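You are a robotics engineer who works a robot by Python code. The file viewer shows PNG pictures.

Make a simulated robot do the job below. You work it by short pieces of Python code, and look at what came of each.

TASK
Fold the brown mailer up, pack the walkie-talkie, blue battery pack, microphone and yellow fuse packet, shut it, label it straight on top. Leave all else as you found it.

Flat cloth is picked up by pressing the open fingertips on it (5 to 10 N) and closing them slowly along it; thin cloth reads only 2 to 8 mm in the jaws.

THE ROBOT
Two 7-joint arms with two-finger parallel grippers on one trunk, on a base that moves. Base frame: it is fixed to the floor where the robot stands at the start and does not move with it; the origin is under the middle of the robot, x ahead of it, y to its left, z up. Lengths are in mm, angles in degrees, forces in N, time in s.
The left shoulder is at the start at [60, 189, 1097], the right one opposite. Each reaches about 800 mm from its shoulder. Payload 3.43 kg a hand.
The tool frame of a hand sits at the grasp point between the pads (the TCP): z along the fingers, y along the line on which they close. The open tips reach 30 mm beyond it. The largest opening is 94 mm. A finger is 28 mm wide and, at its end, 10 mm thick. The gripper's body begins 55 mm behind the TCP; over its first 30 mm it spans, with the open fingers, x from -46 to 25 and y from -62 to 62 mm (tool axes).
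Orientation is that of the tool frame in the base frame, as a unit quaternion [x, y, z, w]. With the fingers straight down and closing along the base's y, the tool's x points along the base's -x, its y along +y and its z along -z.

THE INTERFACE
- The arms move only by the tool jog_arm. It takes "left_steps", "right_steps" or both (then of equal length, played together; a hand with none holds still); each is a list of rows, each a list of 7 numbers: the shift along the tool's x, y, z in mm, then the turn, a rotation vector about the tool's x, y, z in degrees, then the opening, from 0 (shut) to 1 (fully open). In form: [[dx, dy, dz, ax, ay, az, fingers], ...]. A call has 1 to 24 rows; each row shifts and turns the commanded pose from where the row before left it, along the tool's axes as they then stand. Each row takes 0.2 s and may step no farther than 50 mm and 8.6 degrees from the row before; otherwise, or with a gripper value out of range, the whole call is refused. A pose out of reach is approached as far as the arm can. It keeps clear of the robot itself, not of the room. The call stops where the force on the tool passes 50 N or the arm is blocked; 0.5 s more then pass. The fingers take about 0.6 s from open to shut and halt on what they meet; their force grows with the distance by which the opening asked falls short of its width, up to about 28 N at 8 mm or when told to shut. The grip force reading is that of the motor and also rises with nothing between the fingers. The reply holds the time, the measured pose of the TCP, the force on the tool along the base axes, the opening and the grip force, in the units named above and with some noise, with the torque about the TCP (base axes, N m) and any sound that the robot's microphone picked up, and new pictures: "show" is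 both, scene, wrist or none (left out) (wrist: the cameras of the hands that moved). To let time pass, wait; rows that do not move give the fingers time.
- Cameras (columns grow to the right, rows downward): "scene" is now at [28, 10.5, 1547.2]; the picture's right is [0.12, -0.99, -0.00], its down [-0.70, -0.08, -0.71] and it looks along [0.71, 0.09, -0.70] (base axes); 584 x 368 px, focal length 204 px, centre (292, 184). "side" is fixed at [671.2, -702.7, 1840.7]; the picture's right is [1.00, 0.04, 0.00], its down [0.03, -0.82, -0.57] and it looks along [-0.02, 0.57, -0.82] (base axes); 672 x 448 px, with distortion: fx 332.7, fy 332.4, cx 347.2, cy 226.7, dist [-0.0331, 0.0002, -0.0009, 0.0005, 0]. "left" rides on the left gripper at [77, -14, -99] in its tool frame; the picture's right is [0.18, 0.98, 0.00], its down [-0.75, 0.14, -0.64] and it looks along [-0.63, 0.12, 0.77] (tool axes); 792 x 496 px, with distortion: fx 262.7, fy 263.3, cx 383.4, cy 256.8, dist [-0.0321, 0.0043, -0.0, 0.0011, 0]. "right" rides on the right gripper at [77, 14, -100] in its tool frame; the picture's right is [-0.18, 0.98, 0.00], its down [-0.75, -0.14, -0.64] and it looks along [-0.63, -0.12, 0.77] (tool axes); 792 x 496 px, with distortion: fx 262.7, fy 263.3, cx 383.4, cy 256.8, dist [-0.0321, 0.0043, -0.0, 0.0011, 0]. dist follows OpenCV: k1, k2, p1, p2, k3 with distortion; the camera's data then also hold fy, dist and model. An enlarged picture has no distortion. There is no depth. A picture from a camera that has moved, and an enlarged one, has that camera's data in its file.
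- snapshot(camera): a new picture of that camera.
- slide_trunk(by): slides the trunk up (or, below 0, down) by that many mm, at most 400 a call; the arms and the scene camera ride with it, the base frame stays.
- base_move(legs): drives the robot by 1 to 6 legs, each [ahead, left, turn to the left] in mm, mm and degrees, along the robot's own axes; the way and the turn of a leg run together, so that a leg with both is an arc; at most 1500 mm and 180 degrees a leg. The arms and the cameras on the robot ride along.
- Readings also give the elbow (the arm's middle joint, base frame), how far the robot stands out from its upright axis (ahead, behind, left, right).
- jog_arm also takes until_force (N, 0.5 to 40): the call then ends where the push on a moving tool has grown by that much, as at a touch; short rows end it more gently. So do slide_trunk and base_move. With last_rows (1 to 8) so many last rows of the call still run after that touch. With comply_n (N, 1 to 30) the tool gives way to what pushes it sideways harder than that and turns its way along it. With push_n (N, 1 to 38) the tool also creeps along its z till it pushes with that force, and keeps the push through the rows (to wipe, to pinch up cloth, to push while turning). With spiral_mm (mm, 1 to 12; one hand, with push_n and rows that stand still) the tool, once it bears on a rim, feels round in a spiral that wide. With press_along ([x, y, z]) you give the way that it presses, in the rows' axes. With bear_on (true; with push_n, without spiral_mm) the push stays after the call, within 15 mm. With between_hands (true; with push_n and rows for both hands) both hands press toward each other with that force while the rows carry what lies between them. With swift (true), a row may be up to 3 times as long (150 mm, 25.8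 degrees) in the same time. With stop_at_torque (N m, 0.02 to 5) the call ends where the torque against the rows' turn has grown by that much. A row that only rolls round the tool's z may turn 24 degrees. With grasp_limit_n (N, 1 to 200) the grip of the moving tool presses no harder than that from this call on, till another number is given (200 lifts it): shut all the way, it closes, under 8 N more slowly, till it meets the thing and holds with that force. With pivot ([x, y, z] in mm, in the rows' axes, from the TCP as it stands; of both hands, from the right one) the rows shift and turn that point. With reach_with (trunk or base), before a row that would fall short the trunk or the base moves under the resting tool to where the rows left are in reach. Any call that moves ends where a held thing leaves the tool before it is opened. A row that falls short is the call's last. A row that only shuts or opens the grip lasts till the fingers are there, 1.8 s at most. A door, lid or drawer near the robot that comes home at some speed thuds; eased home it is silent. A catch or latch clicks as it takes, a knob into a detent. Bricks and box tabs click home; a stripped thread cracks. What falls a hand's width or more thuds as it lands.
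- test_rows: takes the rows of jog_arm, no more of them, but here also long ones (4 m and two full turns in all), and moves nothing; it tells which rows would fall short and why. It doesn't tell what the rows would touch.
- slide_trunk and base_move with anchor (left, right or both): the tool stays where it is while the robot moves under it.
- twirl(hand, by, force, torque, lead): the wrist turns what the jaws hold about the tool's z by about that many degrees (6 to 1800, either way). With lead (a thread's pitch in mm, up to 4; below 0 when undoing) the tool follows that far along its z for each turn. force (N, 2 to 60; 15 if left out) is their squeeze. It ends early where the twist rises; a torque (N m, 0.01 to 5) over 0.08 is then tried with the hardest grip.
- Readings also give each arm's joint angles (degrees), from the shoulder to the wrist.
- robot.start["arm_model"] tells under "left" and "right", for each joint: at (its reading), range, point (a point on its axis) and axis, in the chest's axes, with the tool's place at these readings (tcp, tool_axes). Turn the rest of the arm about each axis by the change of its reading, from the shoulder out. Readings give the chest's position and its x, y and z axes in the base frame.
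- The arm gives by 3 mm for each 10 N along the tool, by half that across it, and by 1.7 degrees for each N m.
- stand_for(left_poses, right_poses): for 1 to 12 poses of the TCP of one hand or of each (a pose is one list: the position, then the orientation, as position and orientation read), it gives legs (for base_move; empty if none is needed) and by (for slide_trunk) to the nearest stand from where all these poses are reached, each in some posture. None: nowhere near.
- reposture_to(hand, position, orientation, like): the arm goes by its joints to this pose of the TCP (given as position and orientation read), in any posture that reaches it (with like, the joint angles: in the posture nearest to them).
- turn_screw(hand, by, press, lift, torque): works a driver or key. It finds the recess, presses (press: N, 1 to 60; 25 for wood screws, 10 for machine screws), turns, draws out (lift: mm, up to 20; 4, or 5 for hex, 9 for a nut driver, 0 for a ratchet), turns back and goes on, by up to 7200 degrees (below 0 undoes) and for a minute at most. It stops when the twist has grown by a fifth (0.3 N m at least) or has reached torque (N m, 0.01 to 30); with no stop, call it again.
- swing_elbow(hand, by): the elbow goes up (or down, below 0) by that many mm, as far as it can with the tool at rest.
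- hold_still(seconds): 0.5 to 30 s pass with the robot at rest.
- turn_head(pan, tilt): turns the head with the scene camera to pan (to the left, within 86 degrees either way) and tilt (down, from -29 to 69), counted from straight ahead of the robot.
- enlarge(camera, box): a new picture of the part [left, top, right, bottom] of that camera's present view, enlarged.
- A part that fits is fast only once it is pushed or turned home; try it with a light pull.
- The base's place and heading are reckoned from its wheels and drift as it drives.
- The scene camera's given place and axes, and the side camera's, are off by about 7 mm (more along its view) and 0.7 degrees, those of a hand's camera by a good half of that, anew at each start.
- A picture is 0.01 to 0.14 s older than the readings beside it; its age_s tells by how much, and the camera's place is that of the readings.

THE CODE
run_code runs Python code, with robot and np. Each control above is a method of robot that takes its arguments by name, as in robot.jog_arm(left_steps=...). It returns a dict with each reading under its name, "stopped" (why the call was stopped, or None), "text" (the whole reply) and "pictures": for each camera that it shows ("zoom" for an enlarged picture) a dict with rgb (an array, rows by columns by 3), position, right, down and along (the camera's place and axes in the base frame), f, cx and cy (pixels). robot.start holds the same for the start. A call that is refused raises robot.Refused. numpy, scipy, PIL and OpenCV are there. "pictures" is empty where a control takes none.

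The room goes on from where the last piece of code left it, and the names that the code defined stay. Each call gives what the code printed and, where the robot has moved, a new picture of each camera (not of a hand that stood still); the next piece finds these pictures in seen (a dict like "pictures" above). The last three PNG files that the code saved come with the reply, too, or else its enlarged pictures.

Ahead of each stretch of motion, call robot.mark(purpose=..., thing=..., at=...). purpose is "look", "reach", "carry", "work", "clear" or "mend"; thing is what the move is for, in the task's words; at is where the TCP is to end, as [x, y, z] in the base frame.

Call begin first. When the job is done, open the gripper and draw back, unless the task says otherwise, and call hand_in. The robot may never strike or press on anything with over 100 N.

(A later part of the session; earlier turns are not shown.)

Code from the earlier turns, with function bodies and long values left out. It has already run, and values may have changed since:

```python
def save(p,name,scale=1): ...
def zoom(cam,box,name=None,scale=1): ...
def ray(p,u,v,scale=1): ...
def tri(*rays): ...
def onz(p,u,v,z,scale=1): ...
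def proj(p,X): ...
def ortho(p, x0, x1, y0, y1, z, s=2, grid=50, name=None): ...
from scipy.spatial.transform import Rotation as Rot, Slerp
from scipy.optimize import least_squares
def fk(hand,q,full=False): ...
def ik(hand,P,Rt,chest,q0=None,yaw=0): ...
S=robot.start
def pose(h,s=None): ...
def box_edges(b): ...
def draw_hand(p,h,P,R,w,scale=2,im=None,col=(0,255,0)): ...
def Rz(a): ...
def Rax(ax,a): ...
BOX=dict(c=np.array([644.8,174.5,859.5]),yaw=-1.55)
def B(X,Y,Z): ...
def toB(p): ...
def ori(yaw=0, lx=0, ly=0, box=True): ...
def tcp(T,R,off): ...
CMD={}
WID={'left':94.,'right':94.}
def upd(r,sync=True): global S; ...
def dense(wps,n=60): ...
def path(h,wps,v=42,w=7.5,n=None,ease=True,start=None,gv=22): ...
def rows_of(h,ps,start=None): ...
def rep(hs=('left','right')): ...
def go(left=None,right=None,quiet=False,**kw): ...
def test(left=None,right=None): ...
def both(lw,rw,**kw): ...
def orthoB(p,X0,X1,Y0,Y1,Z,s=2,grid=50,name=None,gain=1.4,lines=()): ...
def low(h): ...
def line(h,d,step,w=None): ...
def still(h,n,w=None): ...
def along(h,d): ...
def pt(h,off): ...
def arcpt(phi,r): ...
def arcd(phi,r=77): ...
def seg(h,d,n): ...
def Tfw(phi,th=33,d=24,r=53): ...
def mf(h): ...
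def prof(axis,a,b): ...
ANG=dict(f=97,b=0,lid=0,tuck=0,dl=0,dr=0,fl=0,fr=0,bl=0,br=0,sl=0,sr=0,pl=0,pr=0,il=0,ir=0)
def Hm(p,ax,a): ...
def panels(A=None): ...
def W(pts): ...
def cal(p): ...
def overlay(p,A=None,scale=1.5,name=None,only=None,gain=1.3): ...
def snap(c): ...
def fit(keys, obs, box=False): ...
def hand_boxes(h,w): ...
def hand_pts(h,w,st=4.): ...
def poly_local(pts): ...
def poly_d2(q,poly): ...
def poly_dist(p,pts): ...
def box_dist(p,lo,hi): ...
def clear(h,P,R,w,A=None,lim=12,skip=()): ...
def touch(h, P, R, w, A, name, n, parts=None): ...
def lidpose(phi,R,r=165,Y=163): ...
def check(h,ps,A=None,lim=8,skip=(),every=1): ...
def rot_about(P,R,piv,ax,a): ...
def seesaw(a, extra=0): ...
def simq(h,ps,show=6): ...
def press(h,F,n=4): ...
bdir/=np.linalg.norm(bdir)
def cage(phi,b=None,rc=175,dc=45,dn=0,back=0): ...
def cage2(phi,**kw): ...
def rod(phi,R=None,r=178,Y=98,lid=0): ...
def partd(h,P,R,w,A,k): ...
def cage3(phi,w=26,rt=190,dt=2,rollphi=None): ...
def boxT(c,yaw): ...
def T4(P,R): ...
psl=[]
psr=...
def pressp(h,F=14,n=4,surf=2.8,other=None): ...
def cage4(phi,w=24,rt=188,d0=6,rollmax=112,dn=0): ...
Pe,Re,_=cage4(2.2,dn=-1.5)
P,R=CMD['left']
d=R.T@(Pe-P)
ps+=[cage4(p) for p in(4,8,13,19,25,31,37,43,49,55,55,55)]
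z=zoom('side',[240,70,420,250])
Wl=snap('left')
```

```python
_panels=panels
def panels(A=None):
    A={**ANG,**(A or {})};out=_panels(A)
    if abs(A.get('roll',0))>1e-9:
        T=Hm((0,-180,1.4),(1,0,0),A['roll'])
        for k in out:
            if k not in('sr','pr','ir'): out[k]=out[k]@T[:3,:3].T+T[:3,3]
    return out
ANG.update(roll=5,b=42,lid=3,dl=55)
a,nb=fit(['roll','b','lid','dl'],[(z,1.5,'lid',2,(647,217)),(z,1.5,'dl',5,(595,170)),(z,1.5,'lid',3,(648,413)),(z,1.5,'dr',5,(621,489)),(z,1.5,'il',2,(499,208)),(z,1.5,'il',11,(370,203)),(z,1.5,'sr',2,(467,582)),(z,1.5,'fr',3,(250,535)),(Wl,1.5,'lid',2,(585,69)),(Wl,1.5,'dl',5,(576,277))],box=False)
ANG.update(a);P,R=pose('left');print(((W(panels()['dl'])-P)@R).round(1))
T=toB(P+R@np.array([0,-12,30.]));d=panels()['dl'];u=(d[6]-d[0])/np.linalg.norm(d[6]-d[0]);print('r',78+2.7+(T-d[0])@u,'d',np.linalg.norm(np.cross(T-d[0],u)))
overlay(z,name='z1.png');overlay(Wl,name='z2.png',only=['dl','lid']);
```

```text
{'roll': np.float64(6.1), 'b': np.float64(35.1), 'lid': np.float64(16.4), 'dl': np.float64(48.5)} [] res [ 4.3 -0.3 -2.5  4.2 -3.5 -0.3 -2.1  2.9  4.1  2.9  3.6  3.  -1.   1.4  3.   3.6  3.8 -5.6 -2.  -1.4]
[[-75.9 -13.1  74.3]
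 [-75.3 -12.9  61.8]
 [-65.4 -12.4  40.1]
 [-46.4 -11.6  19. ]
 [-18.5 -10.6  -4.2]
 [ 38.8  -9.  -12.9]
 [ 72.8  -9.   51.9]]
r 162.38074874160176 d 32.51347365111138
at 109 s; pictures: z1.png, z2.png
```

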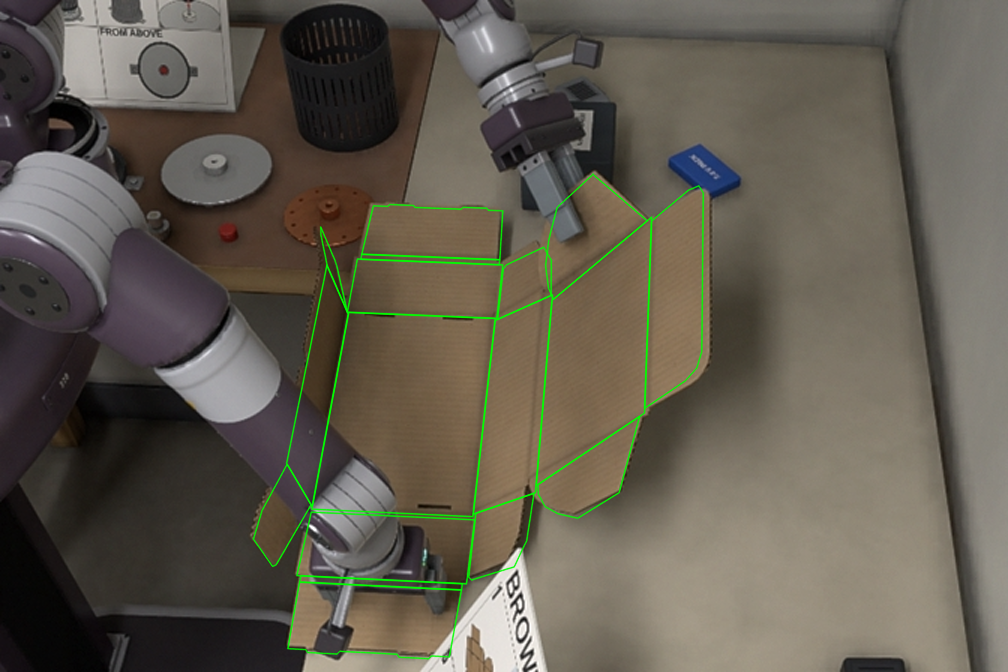

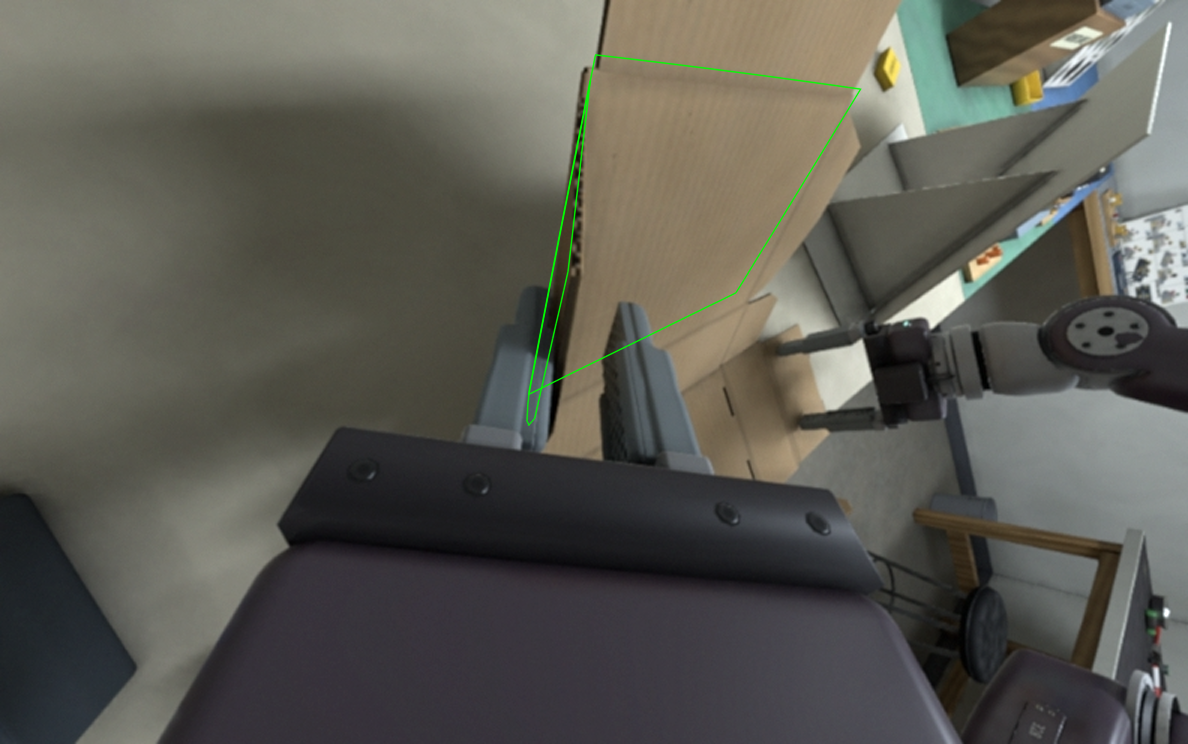

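```python
def cage5(phi,roll,b,rc,dc,w=7.5):
    Q=Rax([1,0,0],roll);b=np.array(b,float);b/=np.linalg.norm(b);bl=Q.T@b
    s,c=np.sin(np.radians(phi)),np.cos(np.radians(phi));u=np.array([c,0,s]);n=np.array([-s,0,c])
    e=bl-(bl@u)*u;e/=np.linalg.norm(e);beta=np.degrees(np.arctan2(e@n,e[1]))
    C=np.array([81.5,117.7,1.4])+rc*u+dc*e;o=np.array([0,-180,1.4]);C=o+Q@(C-o)
    y=-Q@np.cross(e,u);zt=-b;R=Rz(BOX['yaw'])@np.stack([np.cross(y,zt),y,zt],1)
    return B(*C)-18*R[:,2]+(w/2-3.4)*R[:,1],R,w,beta
P,R=CMD['left'];b_now=-(Rz(-BOX['yaw'])@R[:,2])
s=least_squares(lambda x:cage5(x[0],6,b_now,x[1],x[2],24)[0]-P,[45,165,44]);print(s.x,s.fun,np.degrees(Rot.from_matrix(R.T@cage5(s.x[0],6,b_now,*s.x[1:],24)[1]).as_rotvec()))
ph0,rc,dc=s.x
def bfun(phi): return np.array([np.interp(phi,[ph0,62,80,100,125,150],v) for v in([b_now[0],-0.36,-0.34,-0.40,-0.50,-0.58],[b_now[1],0.62,0.60,0.57,0.54,0.52],[b_now[2],0.70,0.72,0.72,0.68,0.63])])
def sw(phi,w=7.5): return cage5(phi,np.interp(phi,[60,75,92],[6,4.5,0]),bfun(phi),rc,dc,w)
q0=np.array(S['left_joint angles'],float)
for phi in(ph0,55,62,70,80,90,100,110,120,130,140,150,156):
    P,R,w,be=sw(phi);q0,e=ik('left',P,R,np.array(S['chest position']),q0)
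    print(round(phi),round(be),toB(P),clear('left',P,R,w,dict(b=phi,lid=0,dl=be,roll=np.interp(phi,[60,75,92],[6,4.5,0])),lim=20,skip=('dl',)),q0.round(),round(e,1))
```

```text
[ 43.8 160.3  41. ] [-0.  0.  0.] [-0.   0.  -3.7]
44 48 [167.2 139.8 179.3] {} [15. 45. 11. 88. 80. 46. 79.] 0.0
55 45 [142.1 140.2 195. ] {} [15. 41. 11. 92. 72. 48. 77.] 0.0
62 42 [125.9 141.9 200.9] {} [16. 39. 11. 93. 67. 49. 74.] 0.0
70 40 [105.2 145.  201.9] {} [17. 35. 12. 97. 67. 48. 66.] 0.0
80 35 [ 79.5 152.3 194.5] {} [ 19.  32.  15. 101.  68.  47.  54.] 0.0
90 32 [ 52.8 161.4 177.8] {} [ 21.  29.  21. 105.  73.  45.  36.] 0.0
100 25 [ 28.9 164.9 169.1] {} [ 23.  24.  27. 108.  78.  44.  18.] 0.0
110 17 [  7.  166.8 160.4] {} [ 25.  20.  34. 109.  85.  44.  -4.] 0.0
120 7 [-12.2 168.2 149.8] {} [ 28.  15.  43. 109.  90.  45. -25.] 0.0
130 -4 [-29.  168.3 137.8] {} [ 30.  11.  51. 108.  94.  47. -47.] 0.0
140 -15 [-44.4 166.8 124.2] {} [ 32.   8.  60. 106.  98.  48. -68.] 0.0
150 -26 [-58.9 164.  108.3] {} [ 34.   6.  69. 102. 101.  50. -88.] 0.0
156 -33 [-66.4 161.6  98.2] {} [ 34.   5.  73. 100. 101.  51. -98.] 0.0
at 109 s; pictures: none, as the robot has not moved
```

```python
ps=[sw(ph0,w)[:3] for w in(17,11,7.5,7.5)]+[sw(p)[:3] for p in(47,52,57,62,67,72,77,82,86,90,94,98,102,104,104,104)]
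go(left=ps);print(mf('left'),mf('right'))
ANG.update(roll=0,b=98,lid=7,dl=25)
z=zoom('side',[220,70,400,250]);overlay(z,name='z1.png');Wl=snap('left');overlay(Wl,name='z2.png',only=['dl','lid']);
```

```text
left tcp [ 486.8  347.5 1029.4] tipsB [ 29.  154.  148.3] err [-3.5  5.2  3.6] [ 0.  -0.4  0.4] F [1.1, 8.2, 4.3] T [-0.19, -0.22, 0.34] w 10.0 g 7.7 q [ 25  21  30 110  81  44   8]
t 113.1 stopped: None {'left_mean force': [0.77, 7.91, 4.03], 'right_mean force': [-0.44, -2.12, 11.83], "left joints allow a turn about the tool's z of": [210.0, -170.0], 'stops so far': '2, the hardest at 67 N'}
[0.77, 7.91, 4.03] [-0.44, -2.12, 11.83]
at 113 s; pictures: scene, left, side, z1.png, z2.png
```

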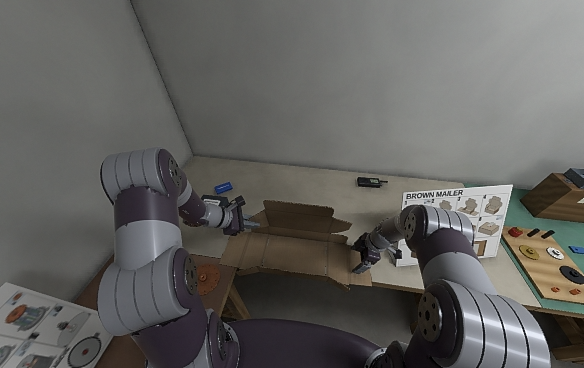

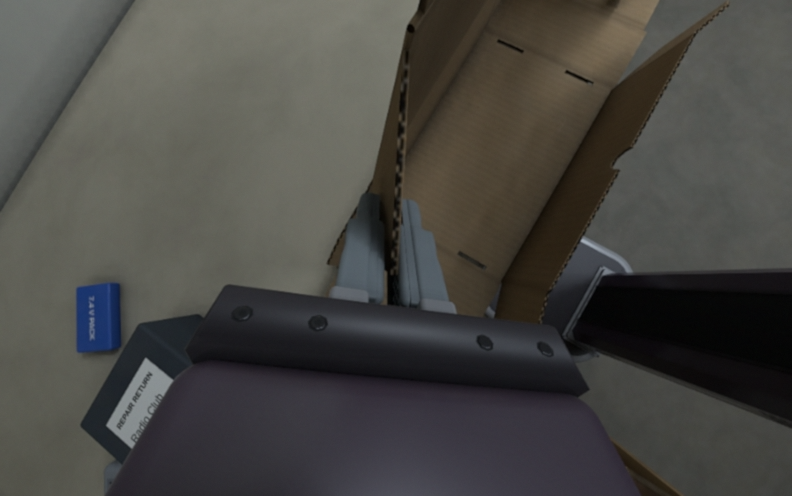

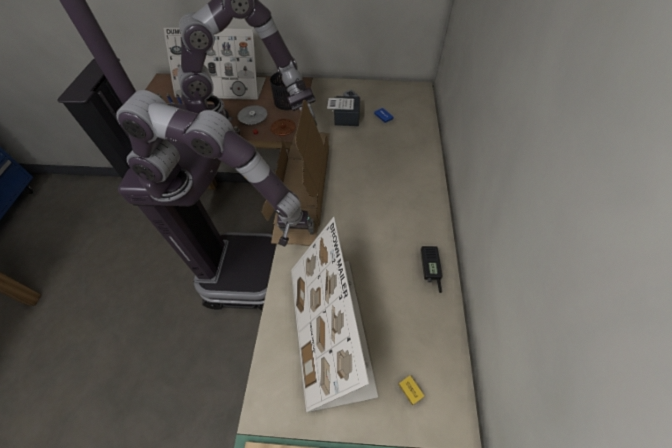

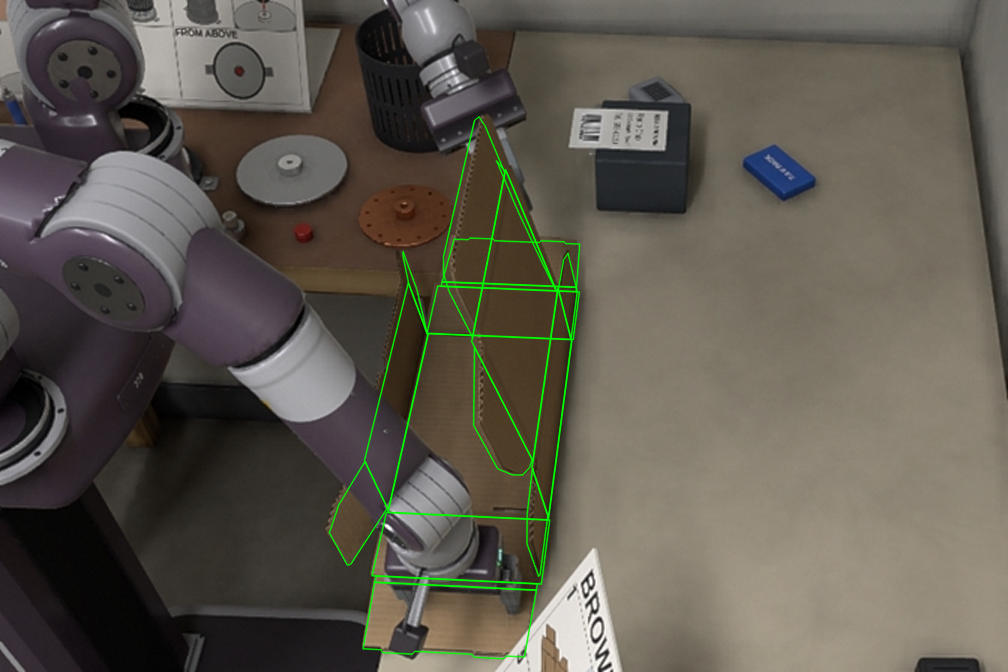

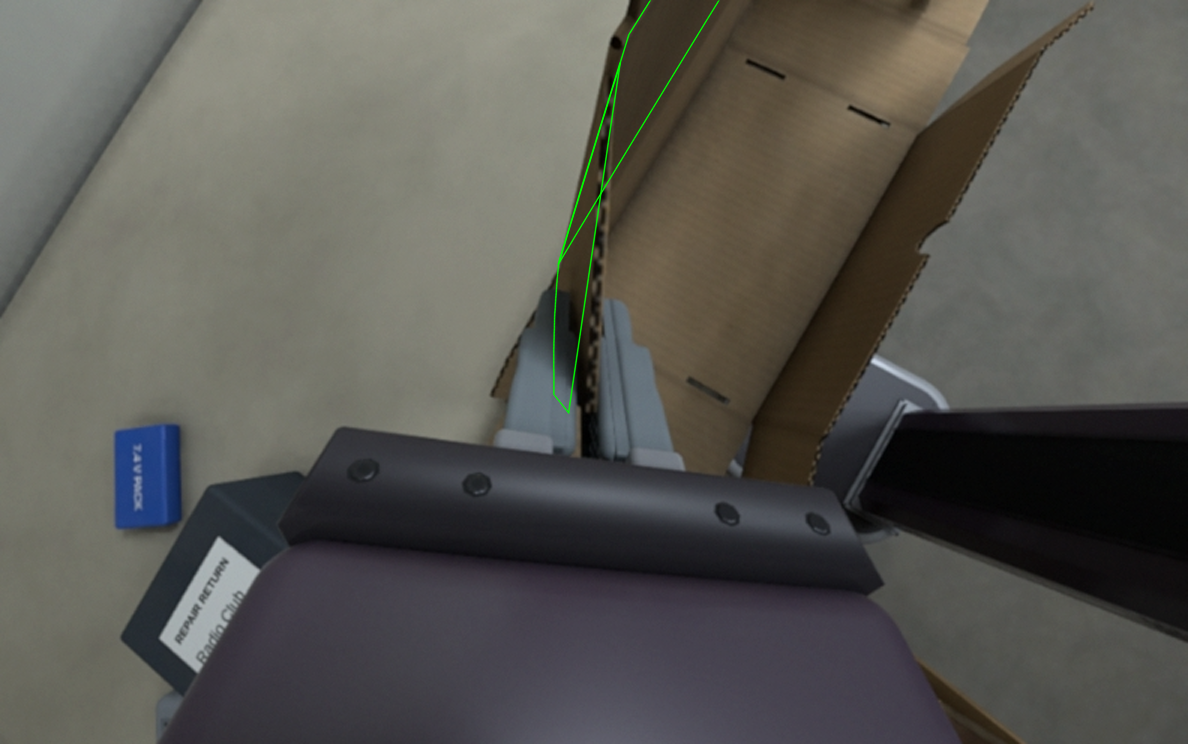

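```python
rc+=3.5;dc+=5.5
ps=[sw(p,9)[:3] for p in(105,108,112,116,120,124,128,132,136,140,142,142,142)]
go(left=ps);print(mf('left'),mf('right'))
ANG.update(roll=0,b=136,lid=8,dl=-12)
z=zoom('side',[220,70,400,250]);overlay(z,name='z1.png');Wl=snap('left');overlay(Wl,name='z2.png',only=['dl','lid','b','bl']);overlay(snap('right'),name='z3.png',only=['b','br','dr','lid']);
```

```text
left tcp [ 481.7  349.5 1029.4] tipsB [ 24.  155.9 148.4] err [0. 0. 0.] [0. 0. 0.] F [1.3, 0.1, 0.1] T [-0.04, 0.04, 0.04] w 9.6 g 1.8 q [ 26  20  31 110  81  45   5]
t 114.0 stopped: stopped in row 3 (left hand): the held thing left the tool; the commanded pose is now the measured one {"left joints allow a turn about the tool's z of": [200.0, -170.0], 'stops so far': '2, the hardest at 67 N', 'stopped in row 3 (left hand)': 'the held thing left the tool; the commanded pose is now the measured one'}
None None
at 114 s; pictures: scene, left, side, z1.png, z2.png, z3.png
```

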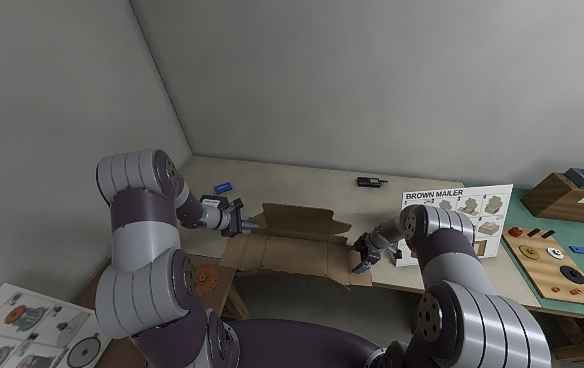

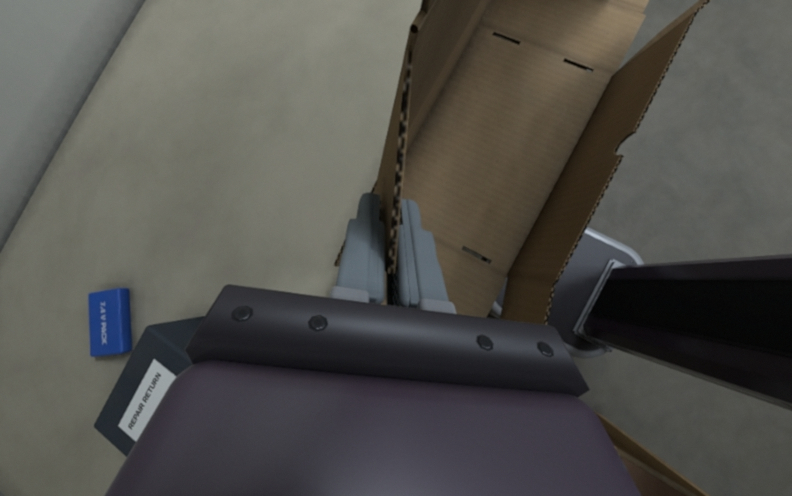

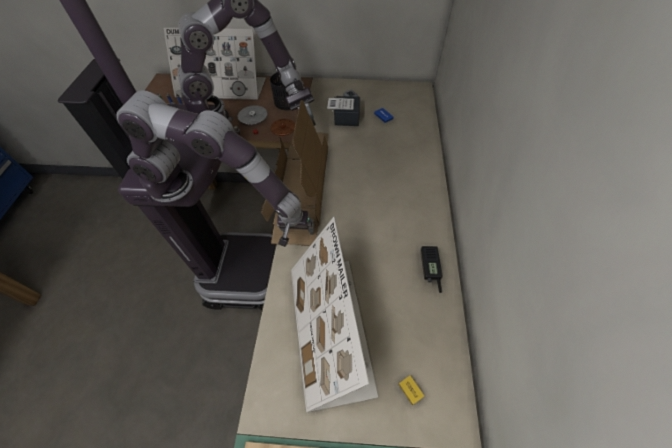

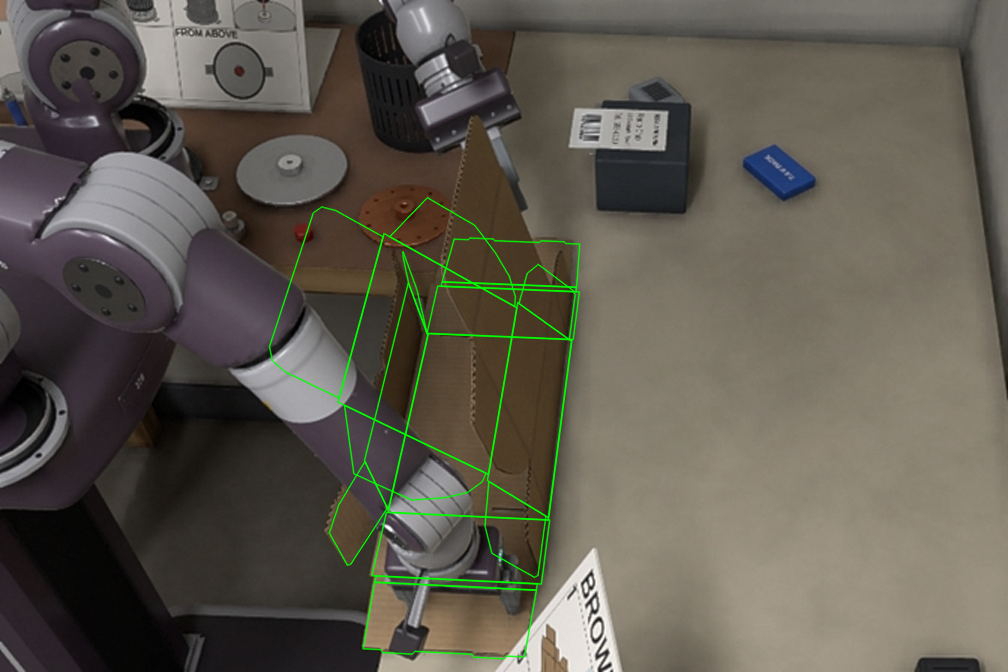

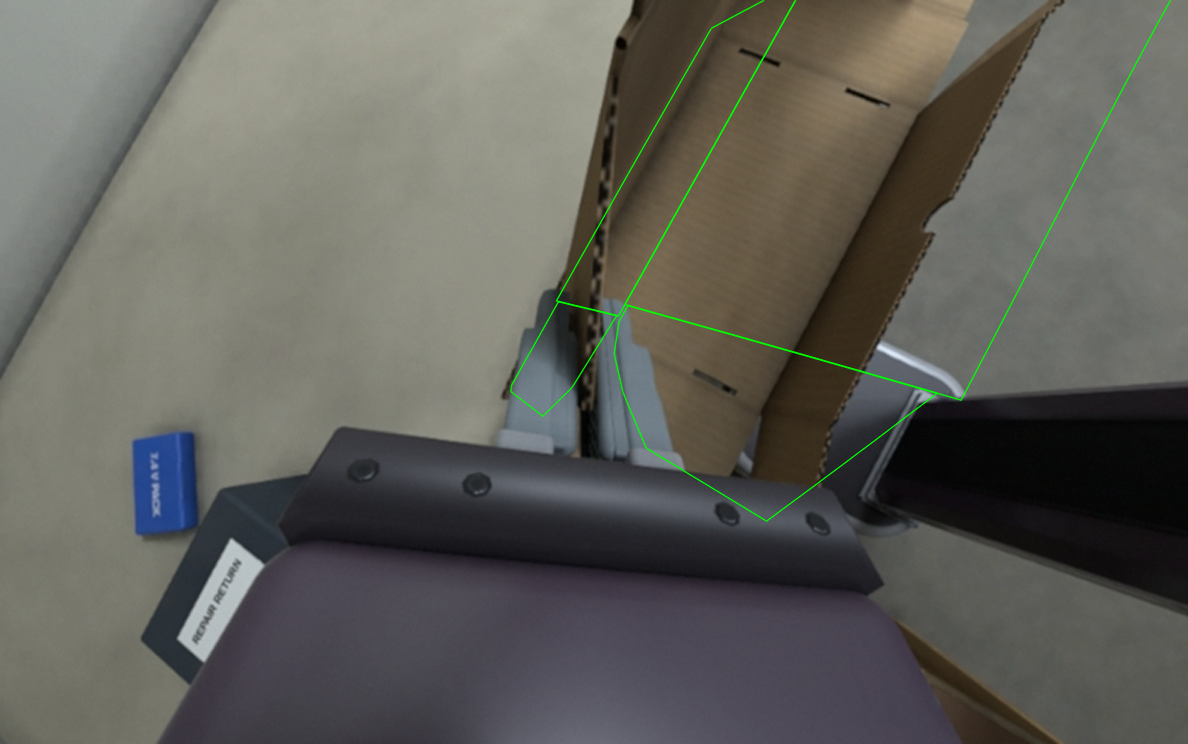

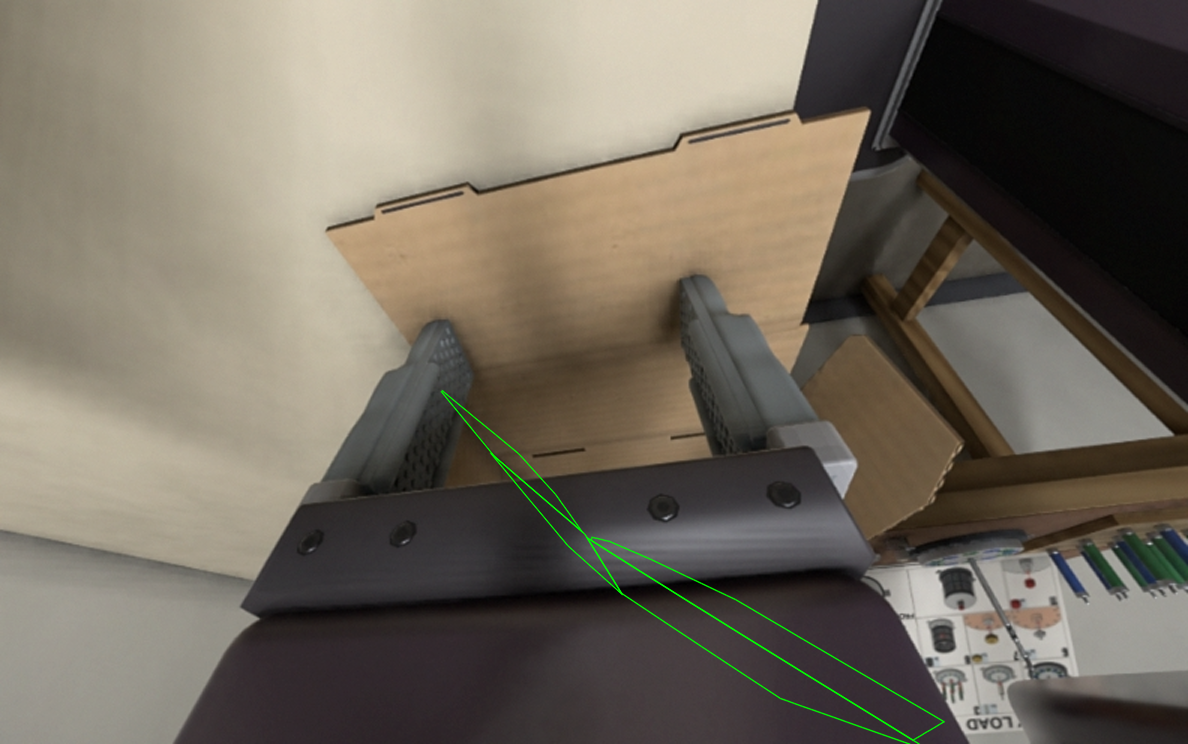

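```python
P,R=CMD['left']
s=least_squares(lambda x:cage5(x[0],0,bfun(x[0]),x[1],x[2],9)[0]-P,[105,rc,dc]);print(s.x,np.degrees(Rot.from_matrix(R.T@cage5(s.x[0],0,bfun(s.x[0]),*s.x[1:],9)[1]).as_rotvec()))
ph1,rc,dc=s.x
ps=[sw(p,9)[:3] for p in np.r_[np.linspace(ph1+2,142,11),142,142]]
go(left=ps);print(mf('left'),mf('right'))
z=zoom('side',[220,70,400,250]);overlay(z,name='z1.png');Wl=snap('left');overlay(Wl,name='z2.png',only=['dl','lid','b','bl']);
```

```text
[105.7 166.6  48.5] [-0.6 -0.2 -0.1]
left tcp [419.4 354.1 986.1] tipsB [-34.7 160.2 107. ] err [ 0.1  2.4 -0.1] [-0.1 -0.1 -0.3] F [-2.3, 2.7, 2.8] T [-0.09, -0.05, 0.06] w 10.2 g 3.2 q [ 35   8  59 107  95  49 -72]
t 116.6 stopped: None {'left_mean force': [-1.89, 3.08, 2.74], 'right_mean force': [0.92, -0.23, 2.69], "left joints allow a turn about the tool's z of": [120.0, -260.0], 'stops so far': '2, the hardest at 67 N'}
[-1.89, 3.08, 2.74] [0.92, -0.23, 2.69]
at 117 s; pictures: scene, left, side, z1.png, z2.png
```

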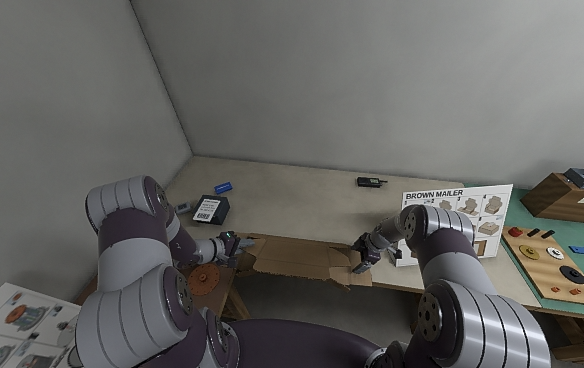

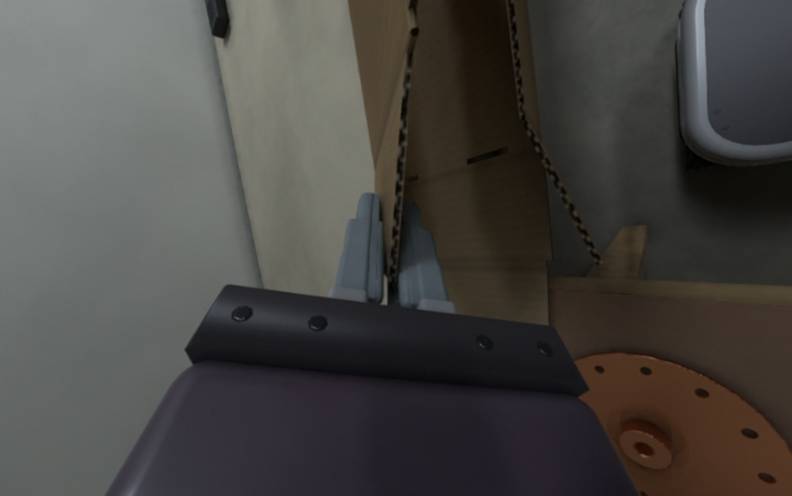

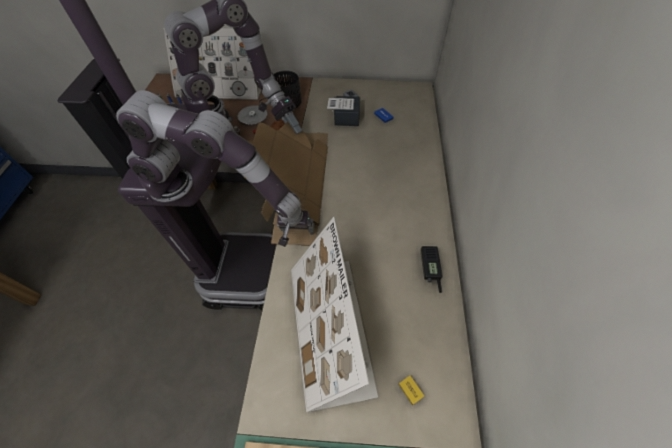

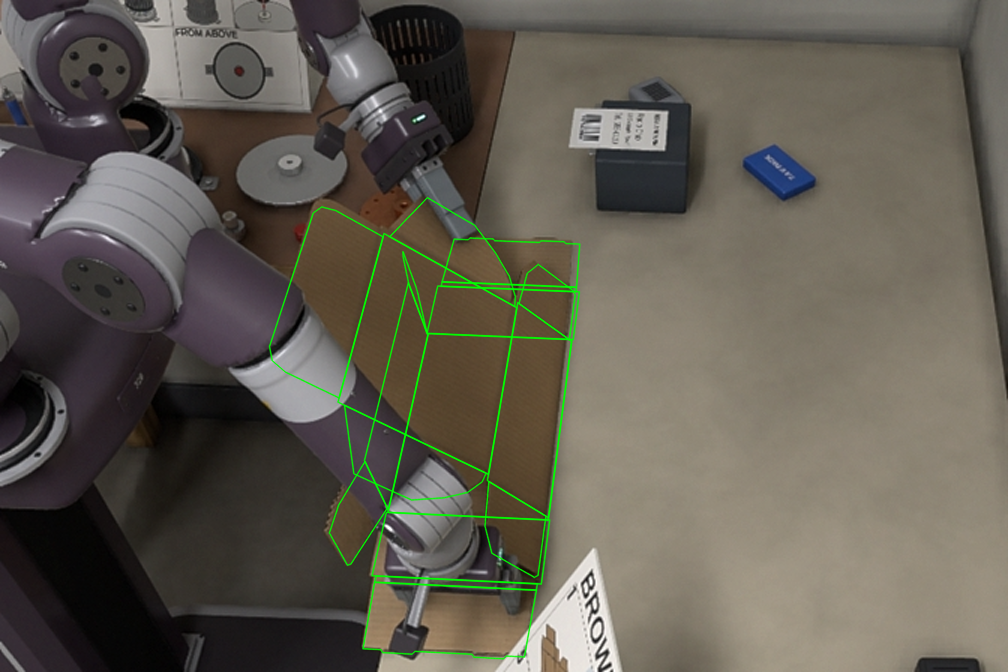

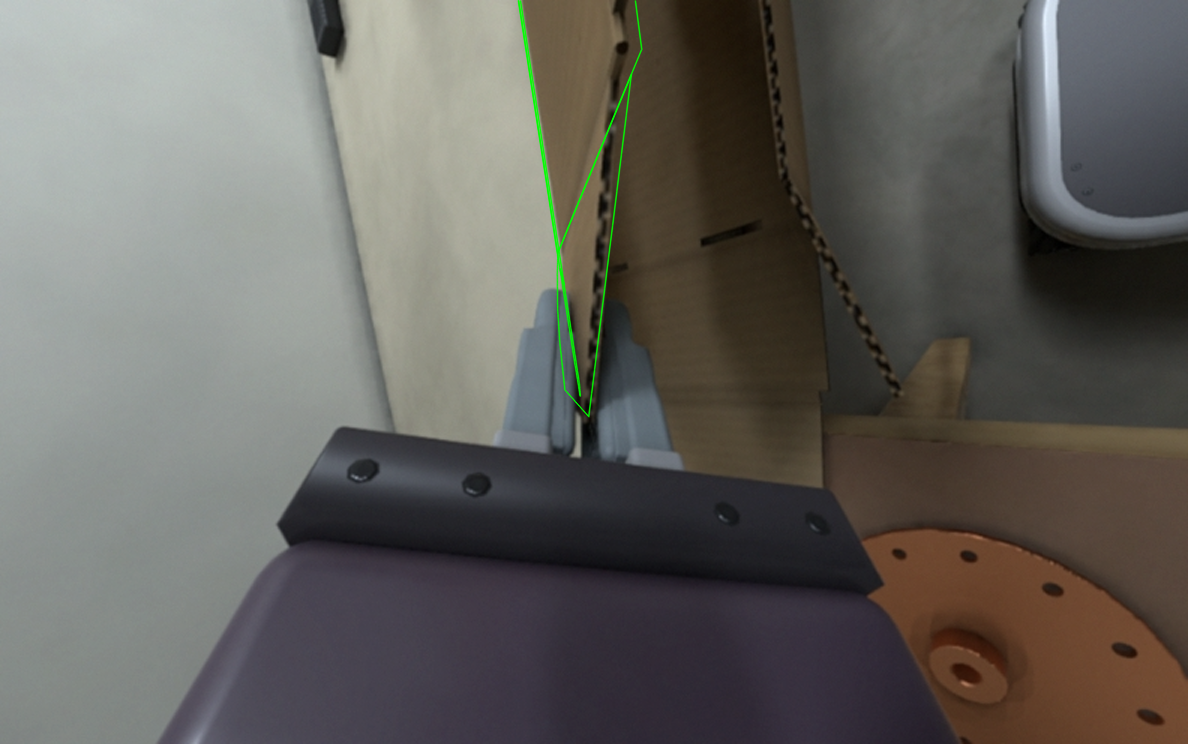

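```python
CMD['right']=pose('right');WID['right']=84
dc+=2.5
go(left=[sw(p,9.5)[:3] for p in(142,142,144,147,150,152,154,155,155,155,155)],right=line('right',[0,0,-3.6],1.8));print(mf('left'),mf('right'))
ANG.update(b=148,lid=9,dl=-25)
z=zoom('side',[220,90,380,250]);overlay(z,name='z1.png');Wl=snap('left');overlay(Wl,name='z2.png',only=['dl','lid','b','bl','f']);save(z,'z3.png',1.5)
```

```text
left tcp [402.5 351.7 968. ] tipsB [-50.5 157.6  89.7] err [0.9 2.3 1.6] [-0.5 -0.7  0.1] F [4.1, 2.3, 3.3] T [-0.24, -0.31, 0.14] w 11.3 g 6.1 q [ 38   5  70 103  98  52 -96]
right tcp [473.8 -62.  895.5] tipsB [  11.7 -231.     6.7] err [0.  0.  3.4] [0. 0. 0.] F [0.0, 0.2, 7.2] T [-0.06, 0.03, 0.01] w 83.5 g 0.0 q [  10   20   68   65   28   33 -123]
t 118.9 stopped: None {'left_mean force': [3.54, 1.41, 5.24], 'right_mean force': [-0.78, -0.15, 7.86], "left joints allow a turn about the tool's z of": [90.0, -290.0], "right joints allow a turn about the tool's z of": [310.0, -50.0], 'stops so far': '2, the hardest at 67 N'}
[3.54, 1.41, 5.24] [-0.78, -0.15, 7.86]
at 120 s; pictures: scene, left, side, z1.png, z2.png, z3.png
```

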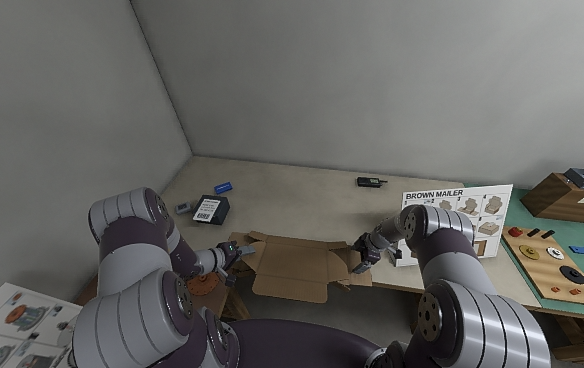

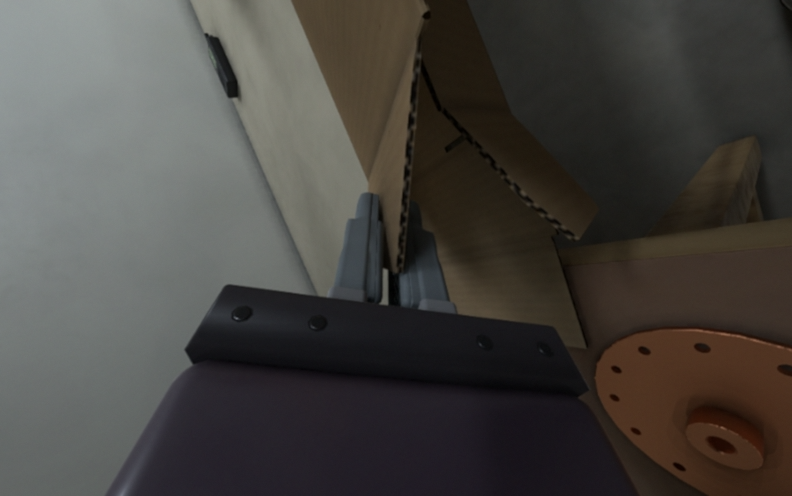

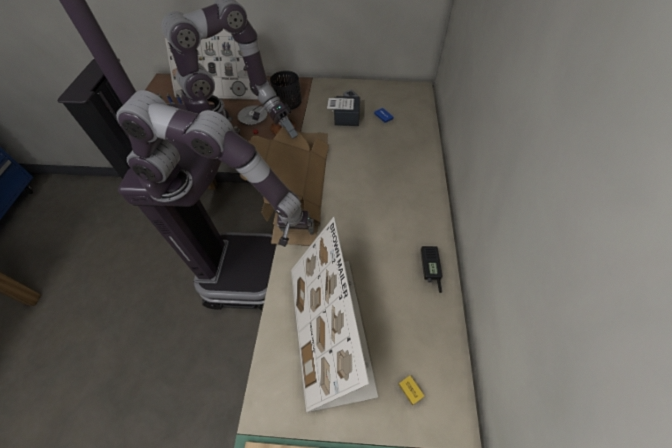

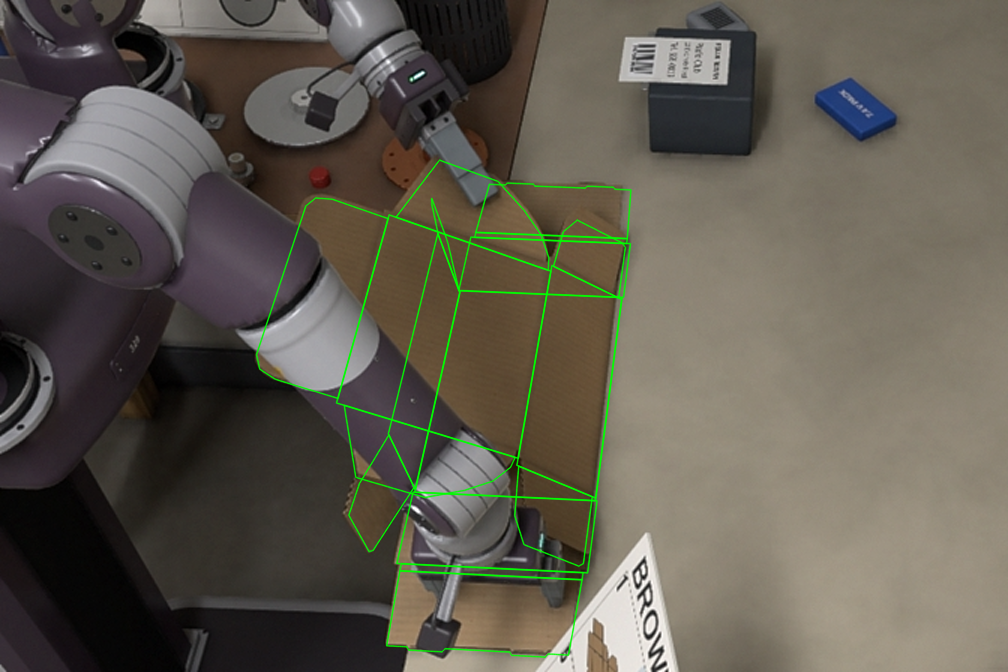

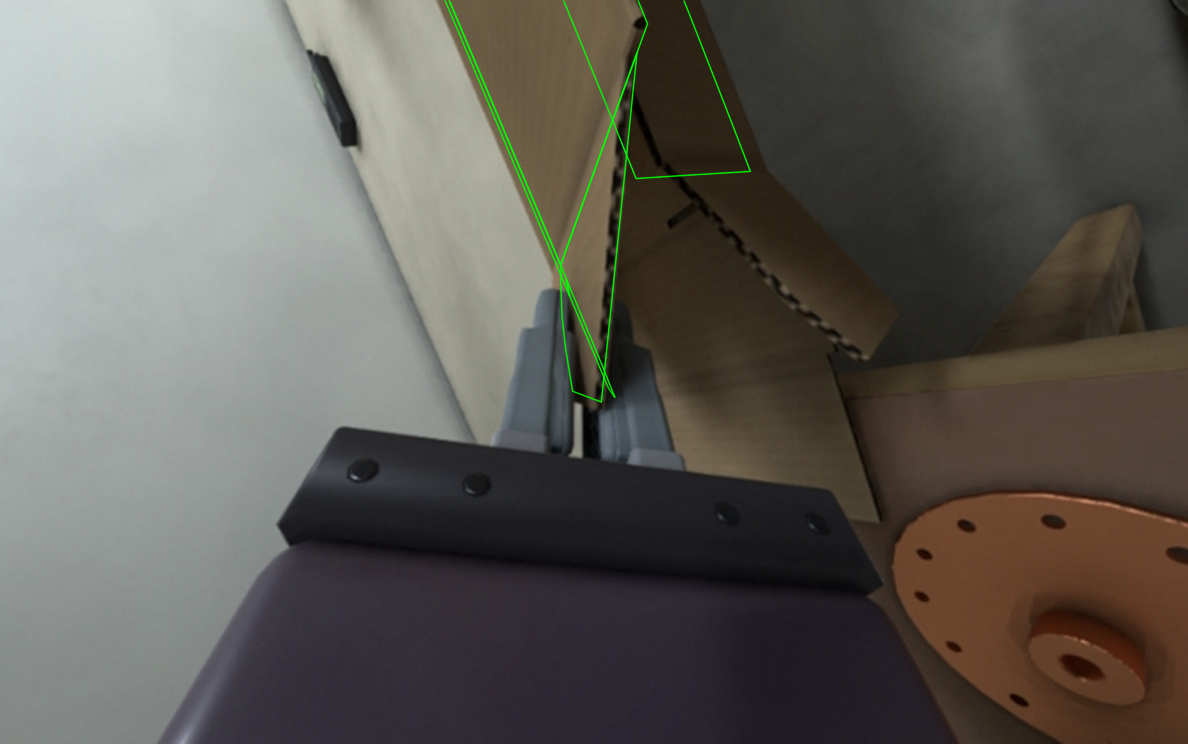

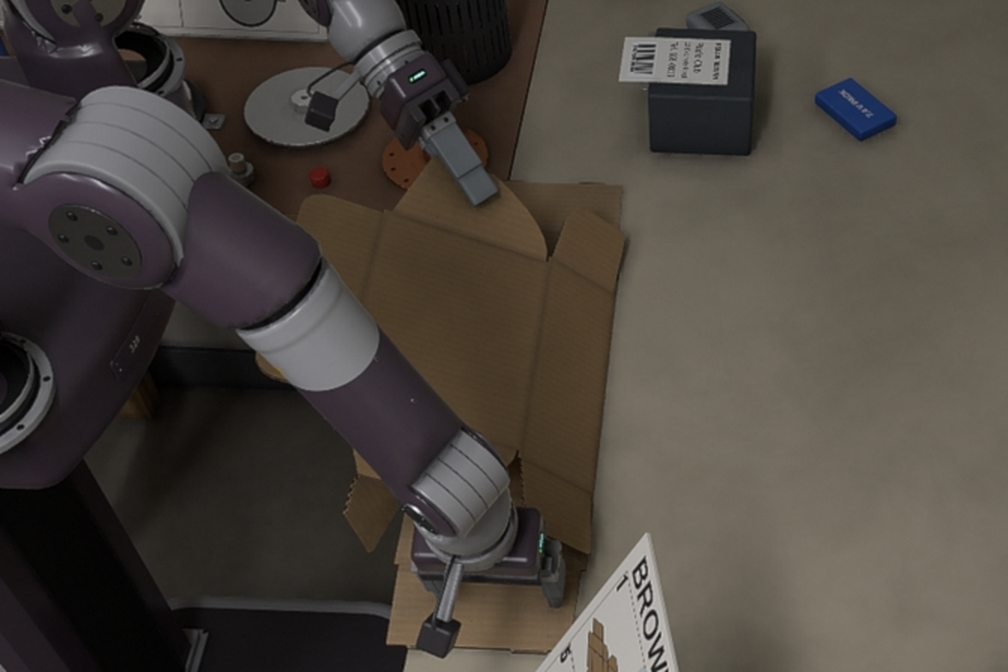

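```python
import inspect
rep()
pS=snap('scene');pD=snap('side');pL=snap('left');pR=snap('right')
save(pL,'a.png',1.5);save(pR,'b.png',1.5)
z=zoom('scene',[170,90,430,280],'c.png')
```

```text
left tcp [402.5 351.7 968. ] tipsB [-50.5 157.6  89.7] err [0.9 2.3 1.6] [-0.5 -0.7  0.1] F [4.1, 2.3, 3.3] T [-0.24, -0.31, 0.14] w 11.3 g 6.1 q [ 38   5  70 103  98  52 -96]
right tcp [473.8 -62.  895.5] tipsB [  11.7 -231.     6.7] err [0.  0.  3.4] [0. 0. 0.] F [0.0, 0.2, 7.2] T [-0.06, 0.03, 0.01] w 83.5 g 0.0 q [  10   20   68   65   28   33 -123]
t 118.9 stopped: None {'left_mean force': [3.54, 1.41, 5.24], 'right_mean force': [-0.78, -0.15, 7.86], "left joints allow a turn about the tool's z of": [90.0, -290.0], "right joints allow a turn about the tool's z of": [310.0, -50.0], 'stops so far': '2, the hardest at 67 N'}
at 120 s; pictures: a.png, b.png, c.png
```

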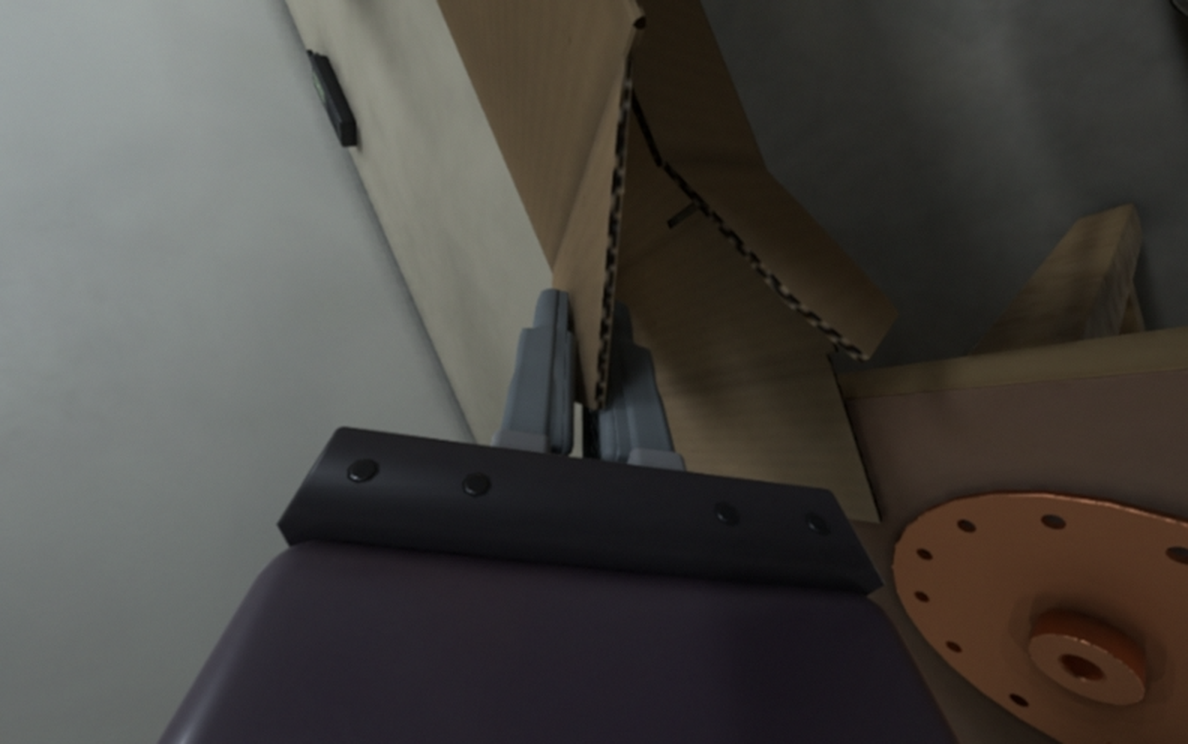

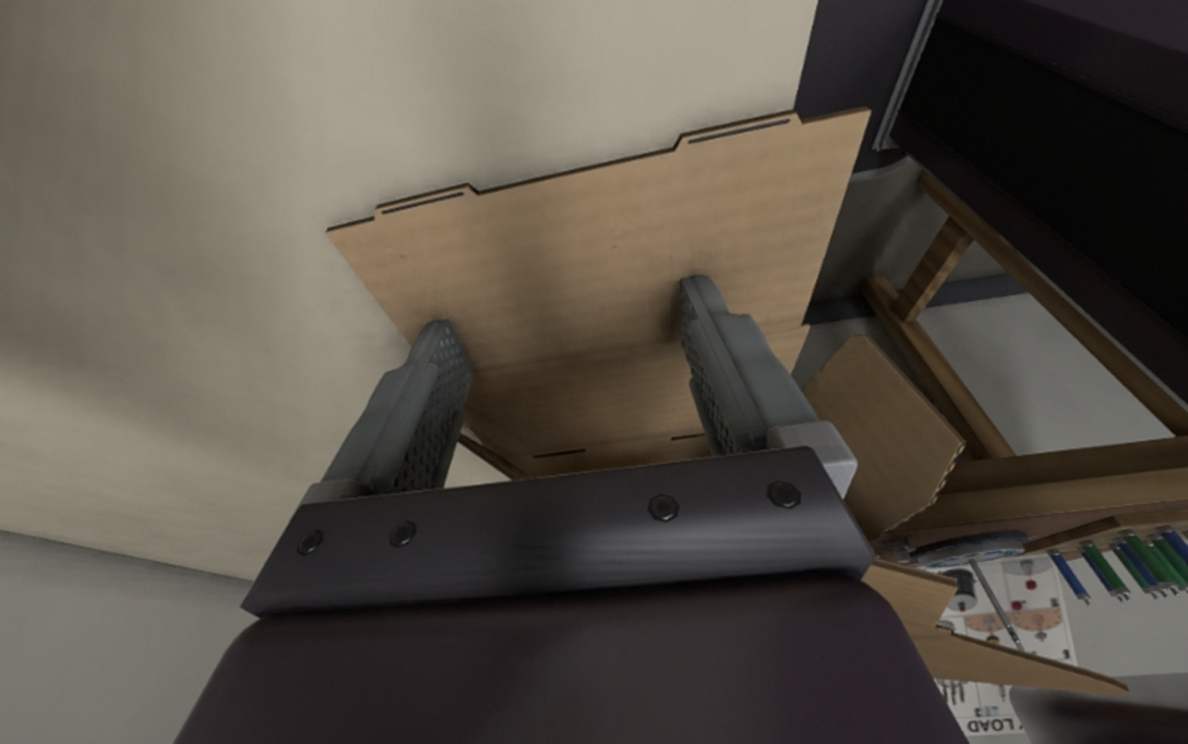

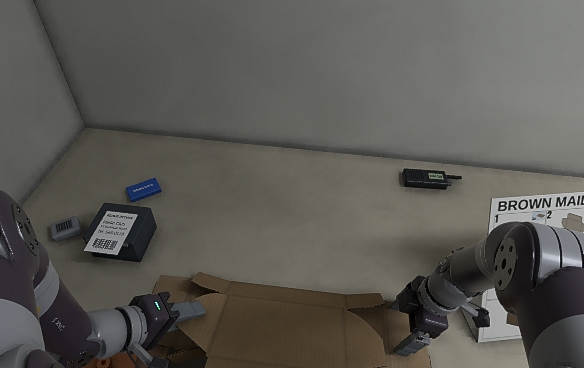

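```python
print(pS['position'],pS['along'],S.get('head pan, tilt'))
uv=proj(cal(pD),W([[0,0,0]]));print(uv)
zD=zoom('side',[160,60,400,220]);overlay(zD,name='a.png',scale=2)
save(pS,'b.png',2)
ps=[sw(p,9.5)[:3] for p in np.linspace(155,80,14)[1:]]
simq('left',ps)
for p in (155,130,110,90,80): 
    P,R,w,be=sw(p,9.5);print(p,toB(P+30*R[:,2]),R[:,2],be)
```

```text
[  76.1  147.9 1647.8] [ 0.7  0.1 -0.7] [6.9, 44.5]
[[304.2 182.5]]
    0 [ 37   6  66 105  98  50 -86   0]
    2 [ 34   9  56 108  94  48 -63   0]
    5 [ 30  14  42 110  87  46 -26   0]
    7 [ 28  19  34 110  81  45   0   0]
    10 [ 24  26  23 106  72  46  34   0]
    12 [ 20  29  17 101  66  48  54   0]
    max step [ 1.7  2.5  4.9  2.6  3.4  1.3 12.7] max err 0.0
155 [-51.6 155.4  87.8] [ 0.6 -0.5 -0.6] -32.07310270331336
130 [-17.9 162.3 122.3] [ 0.5 -0.5 -0.7] -3.7774036702726628
110 [ 14.4 159.3 143.9] [ 0.4 -0.6 -0.7] 17.19556951371464
90 [ 57.8 151.6 162.5] [ 0.4 -0.6 -0.7] 32.02158415491139
80 [ 84.4 141.4 180.6] [ 0.3 -0.6 -0.7] 35.388111424414284
at 120 s; pictures: a.png, b.png
```

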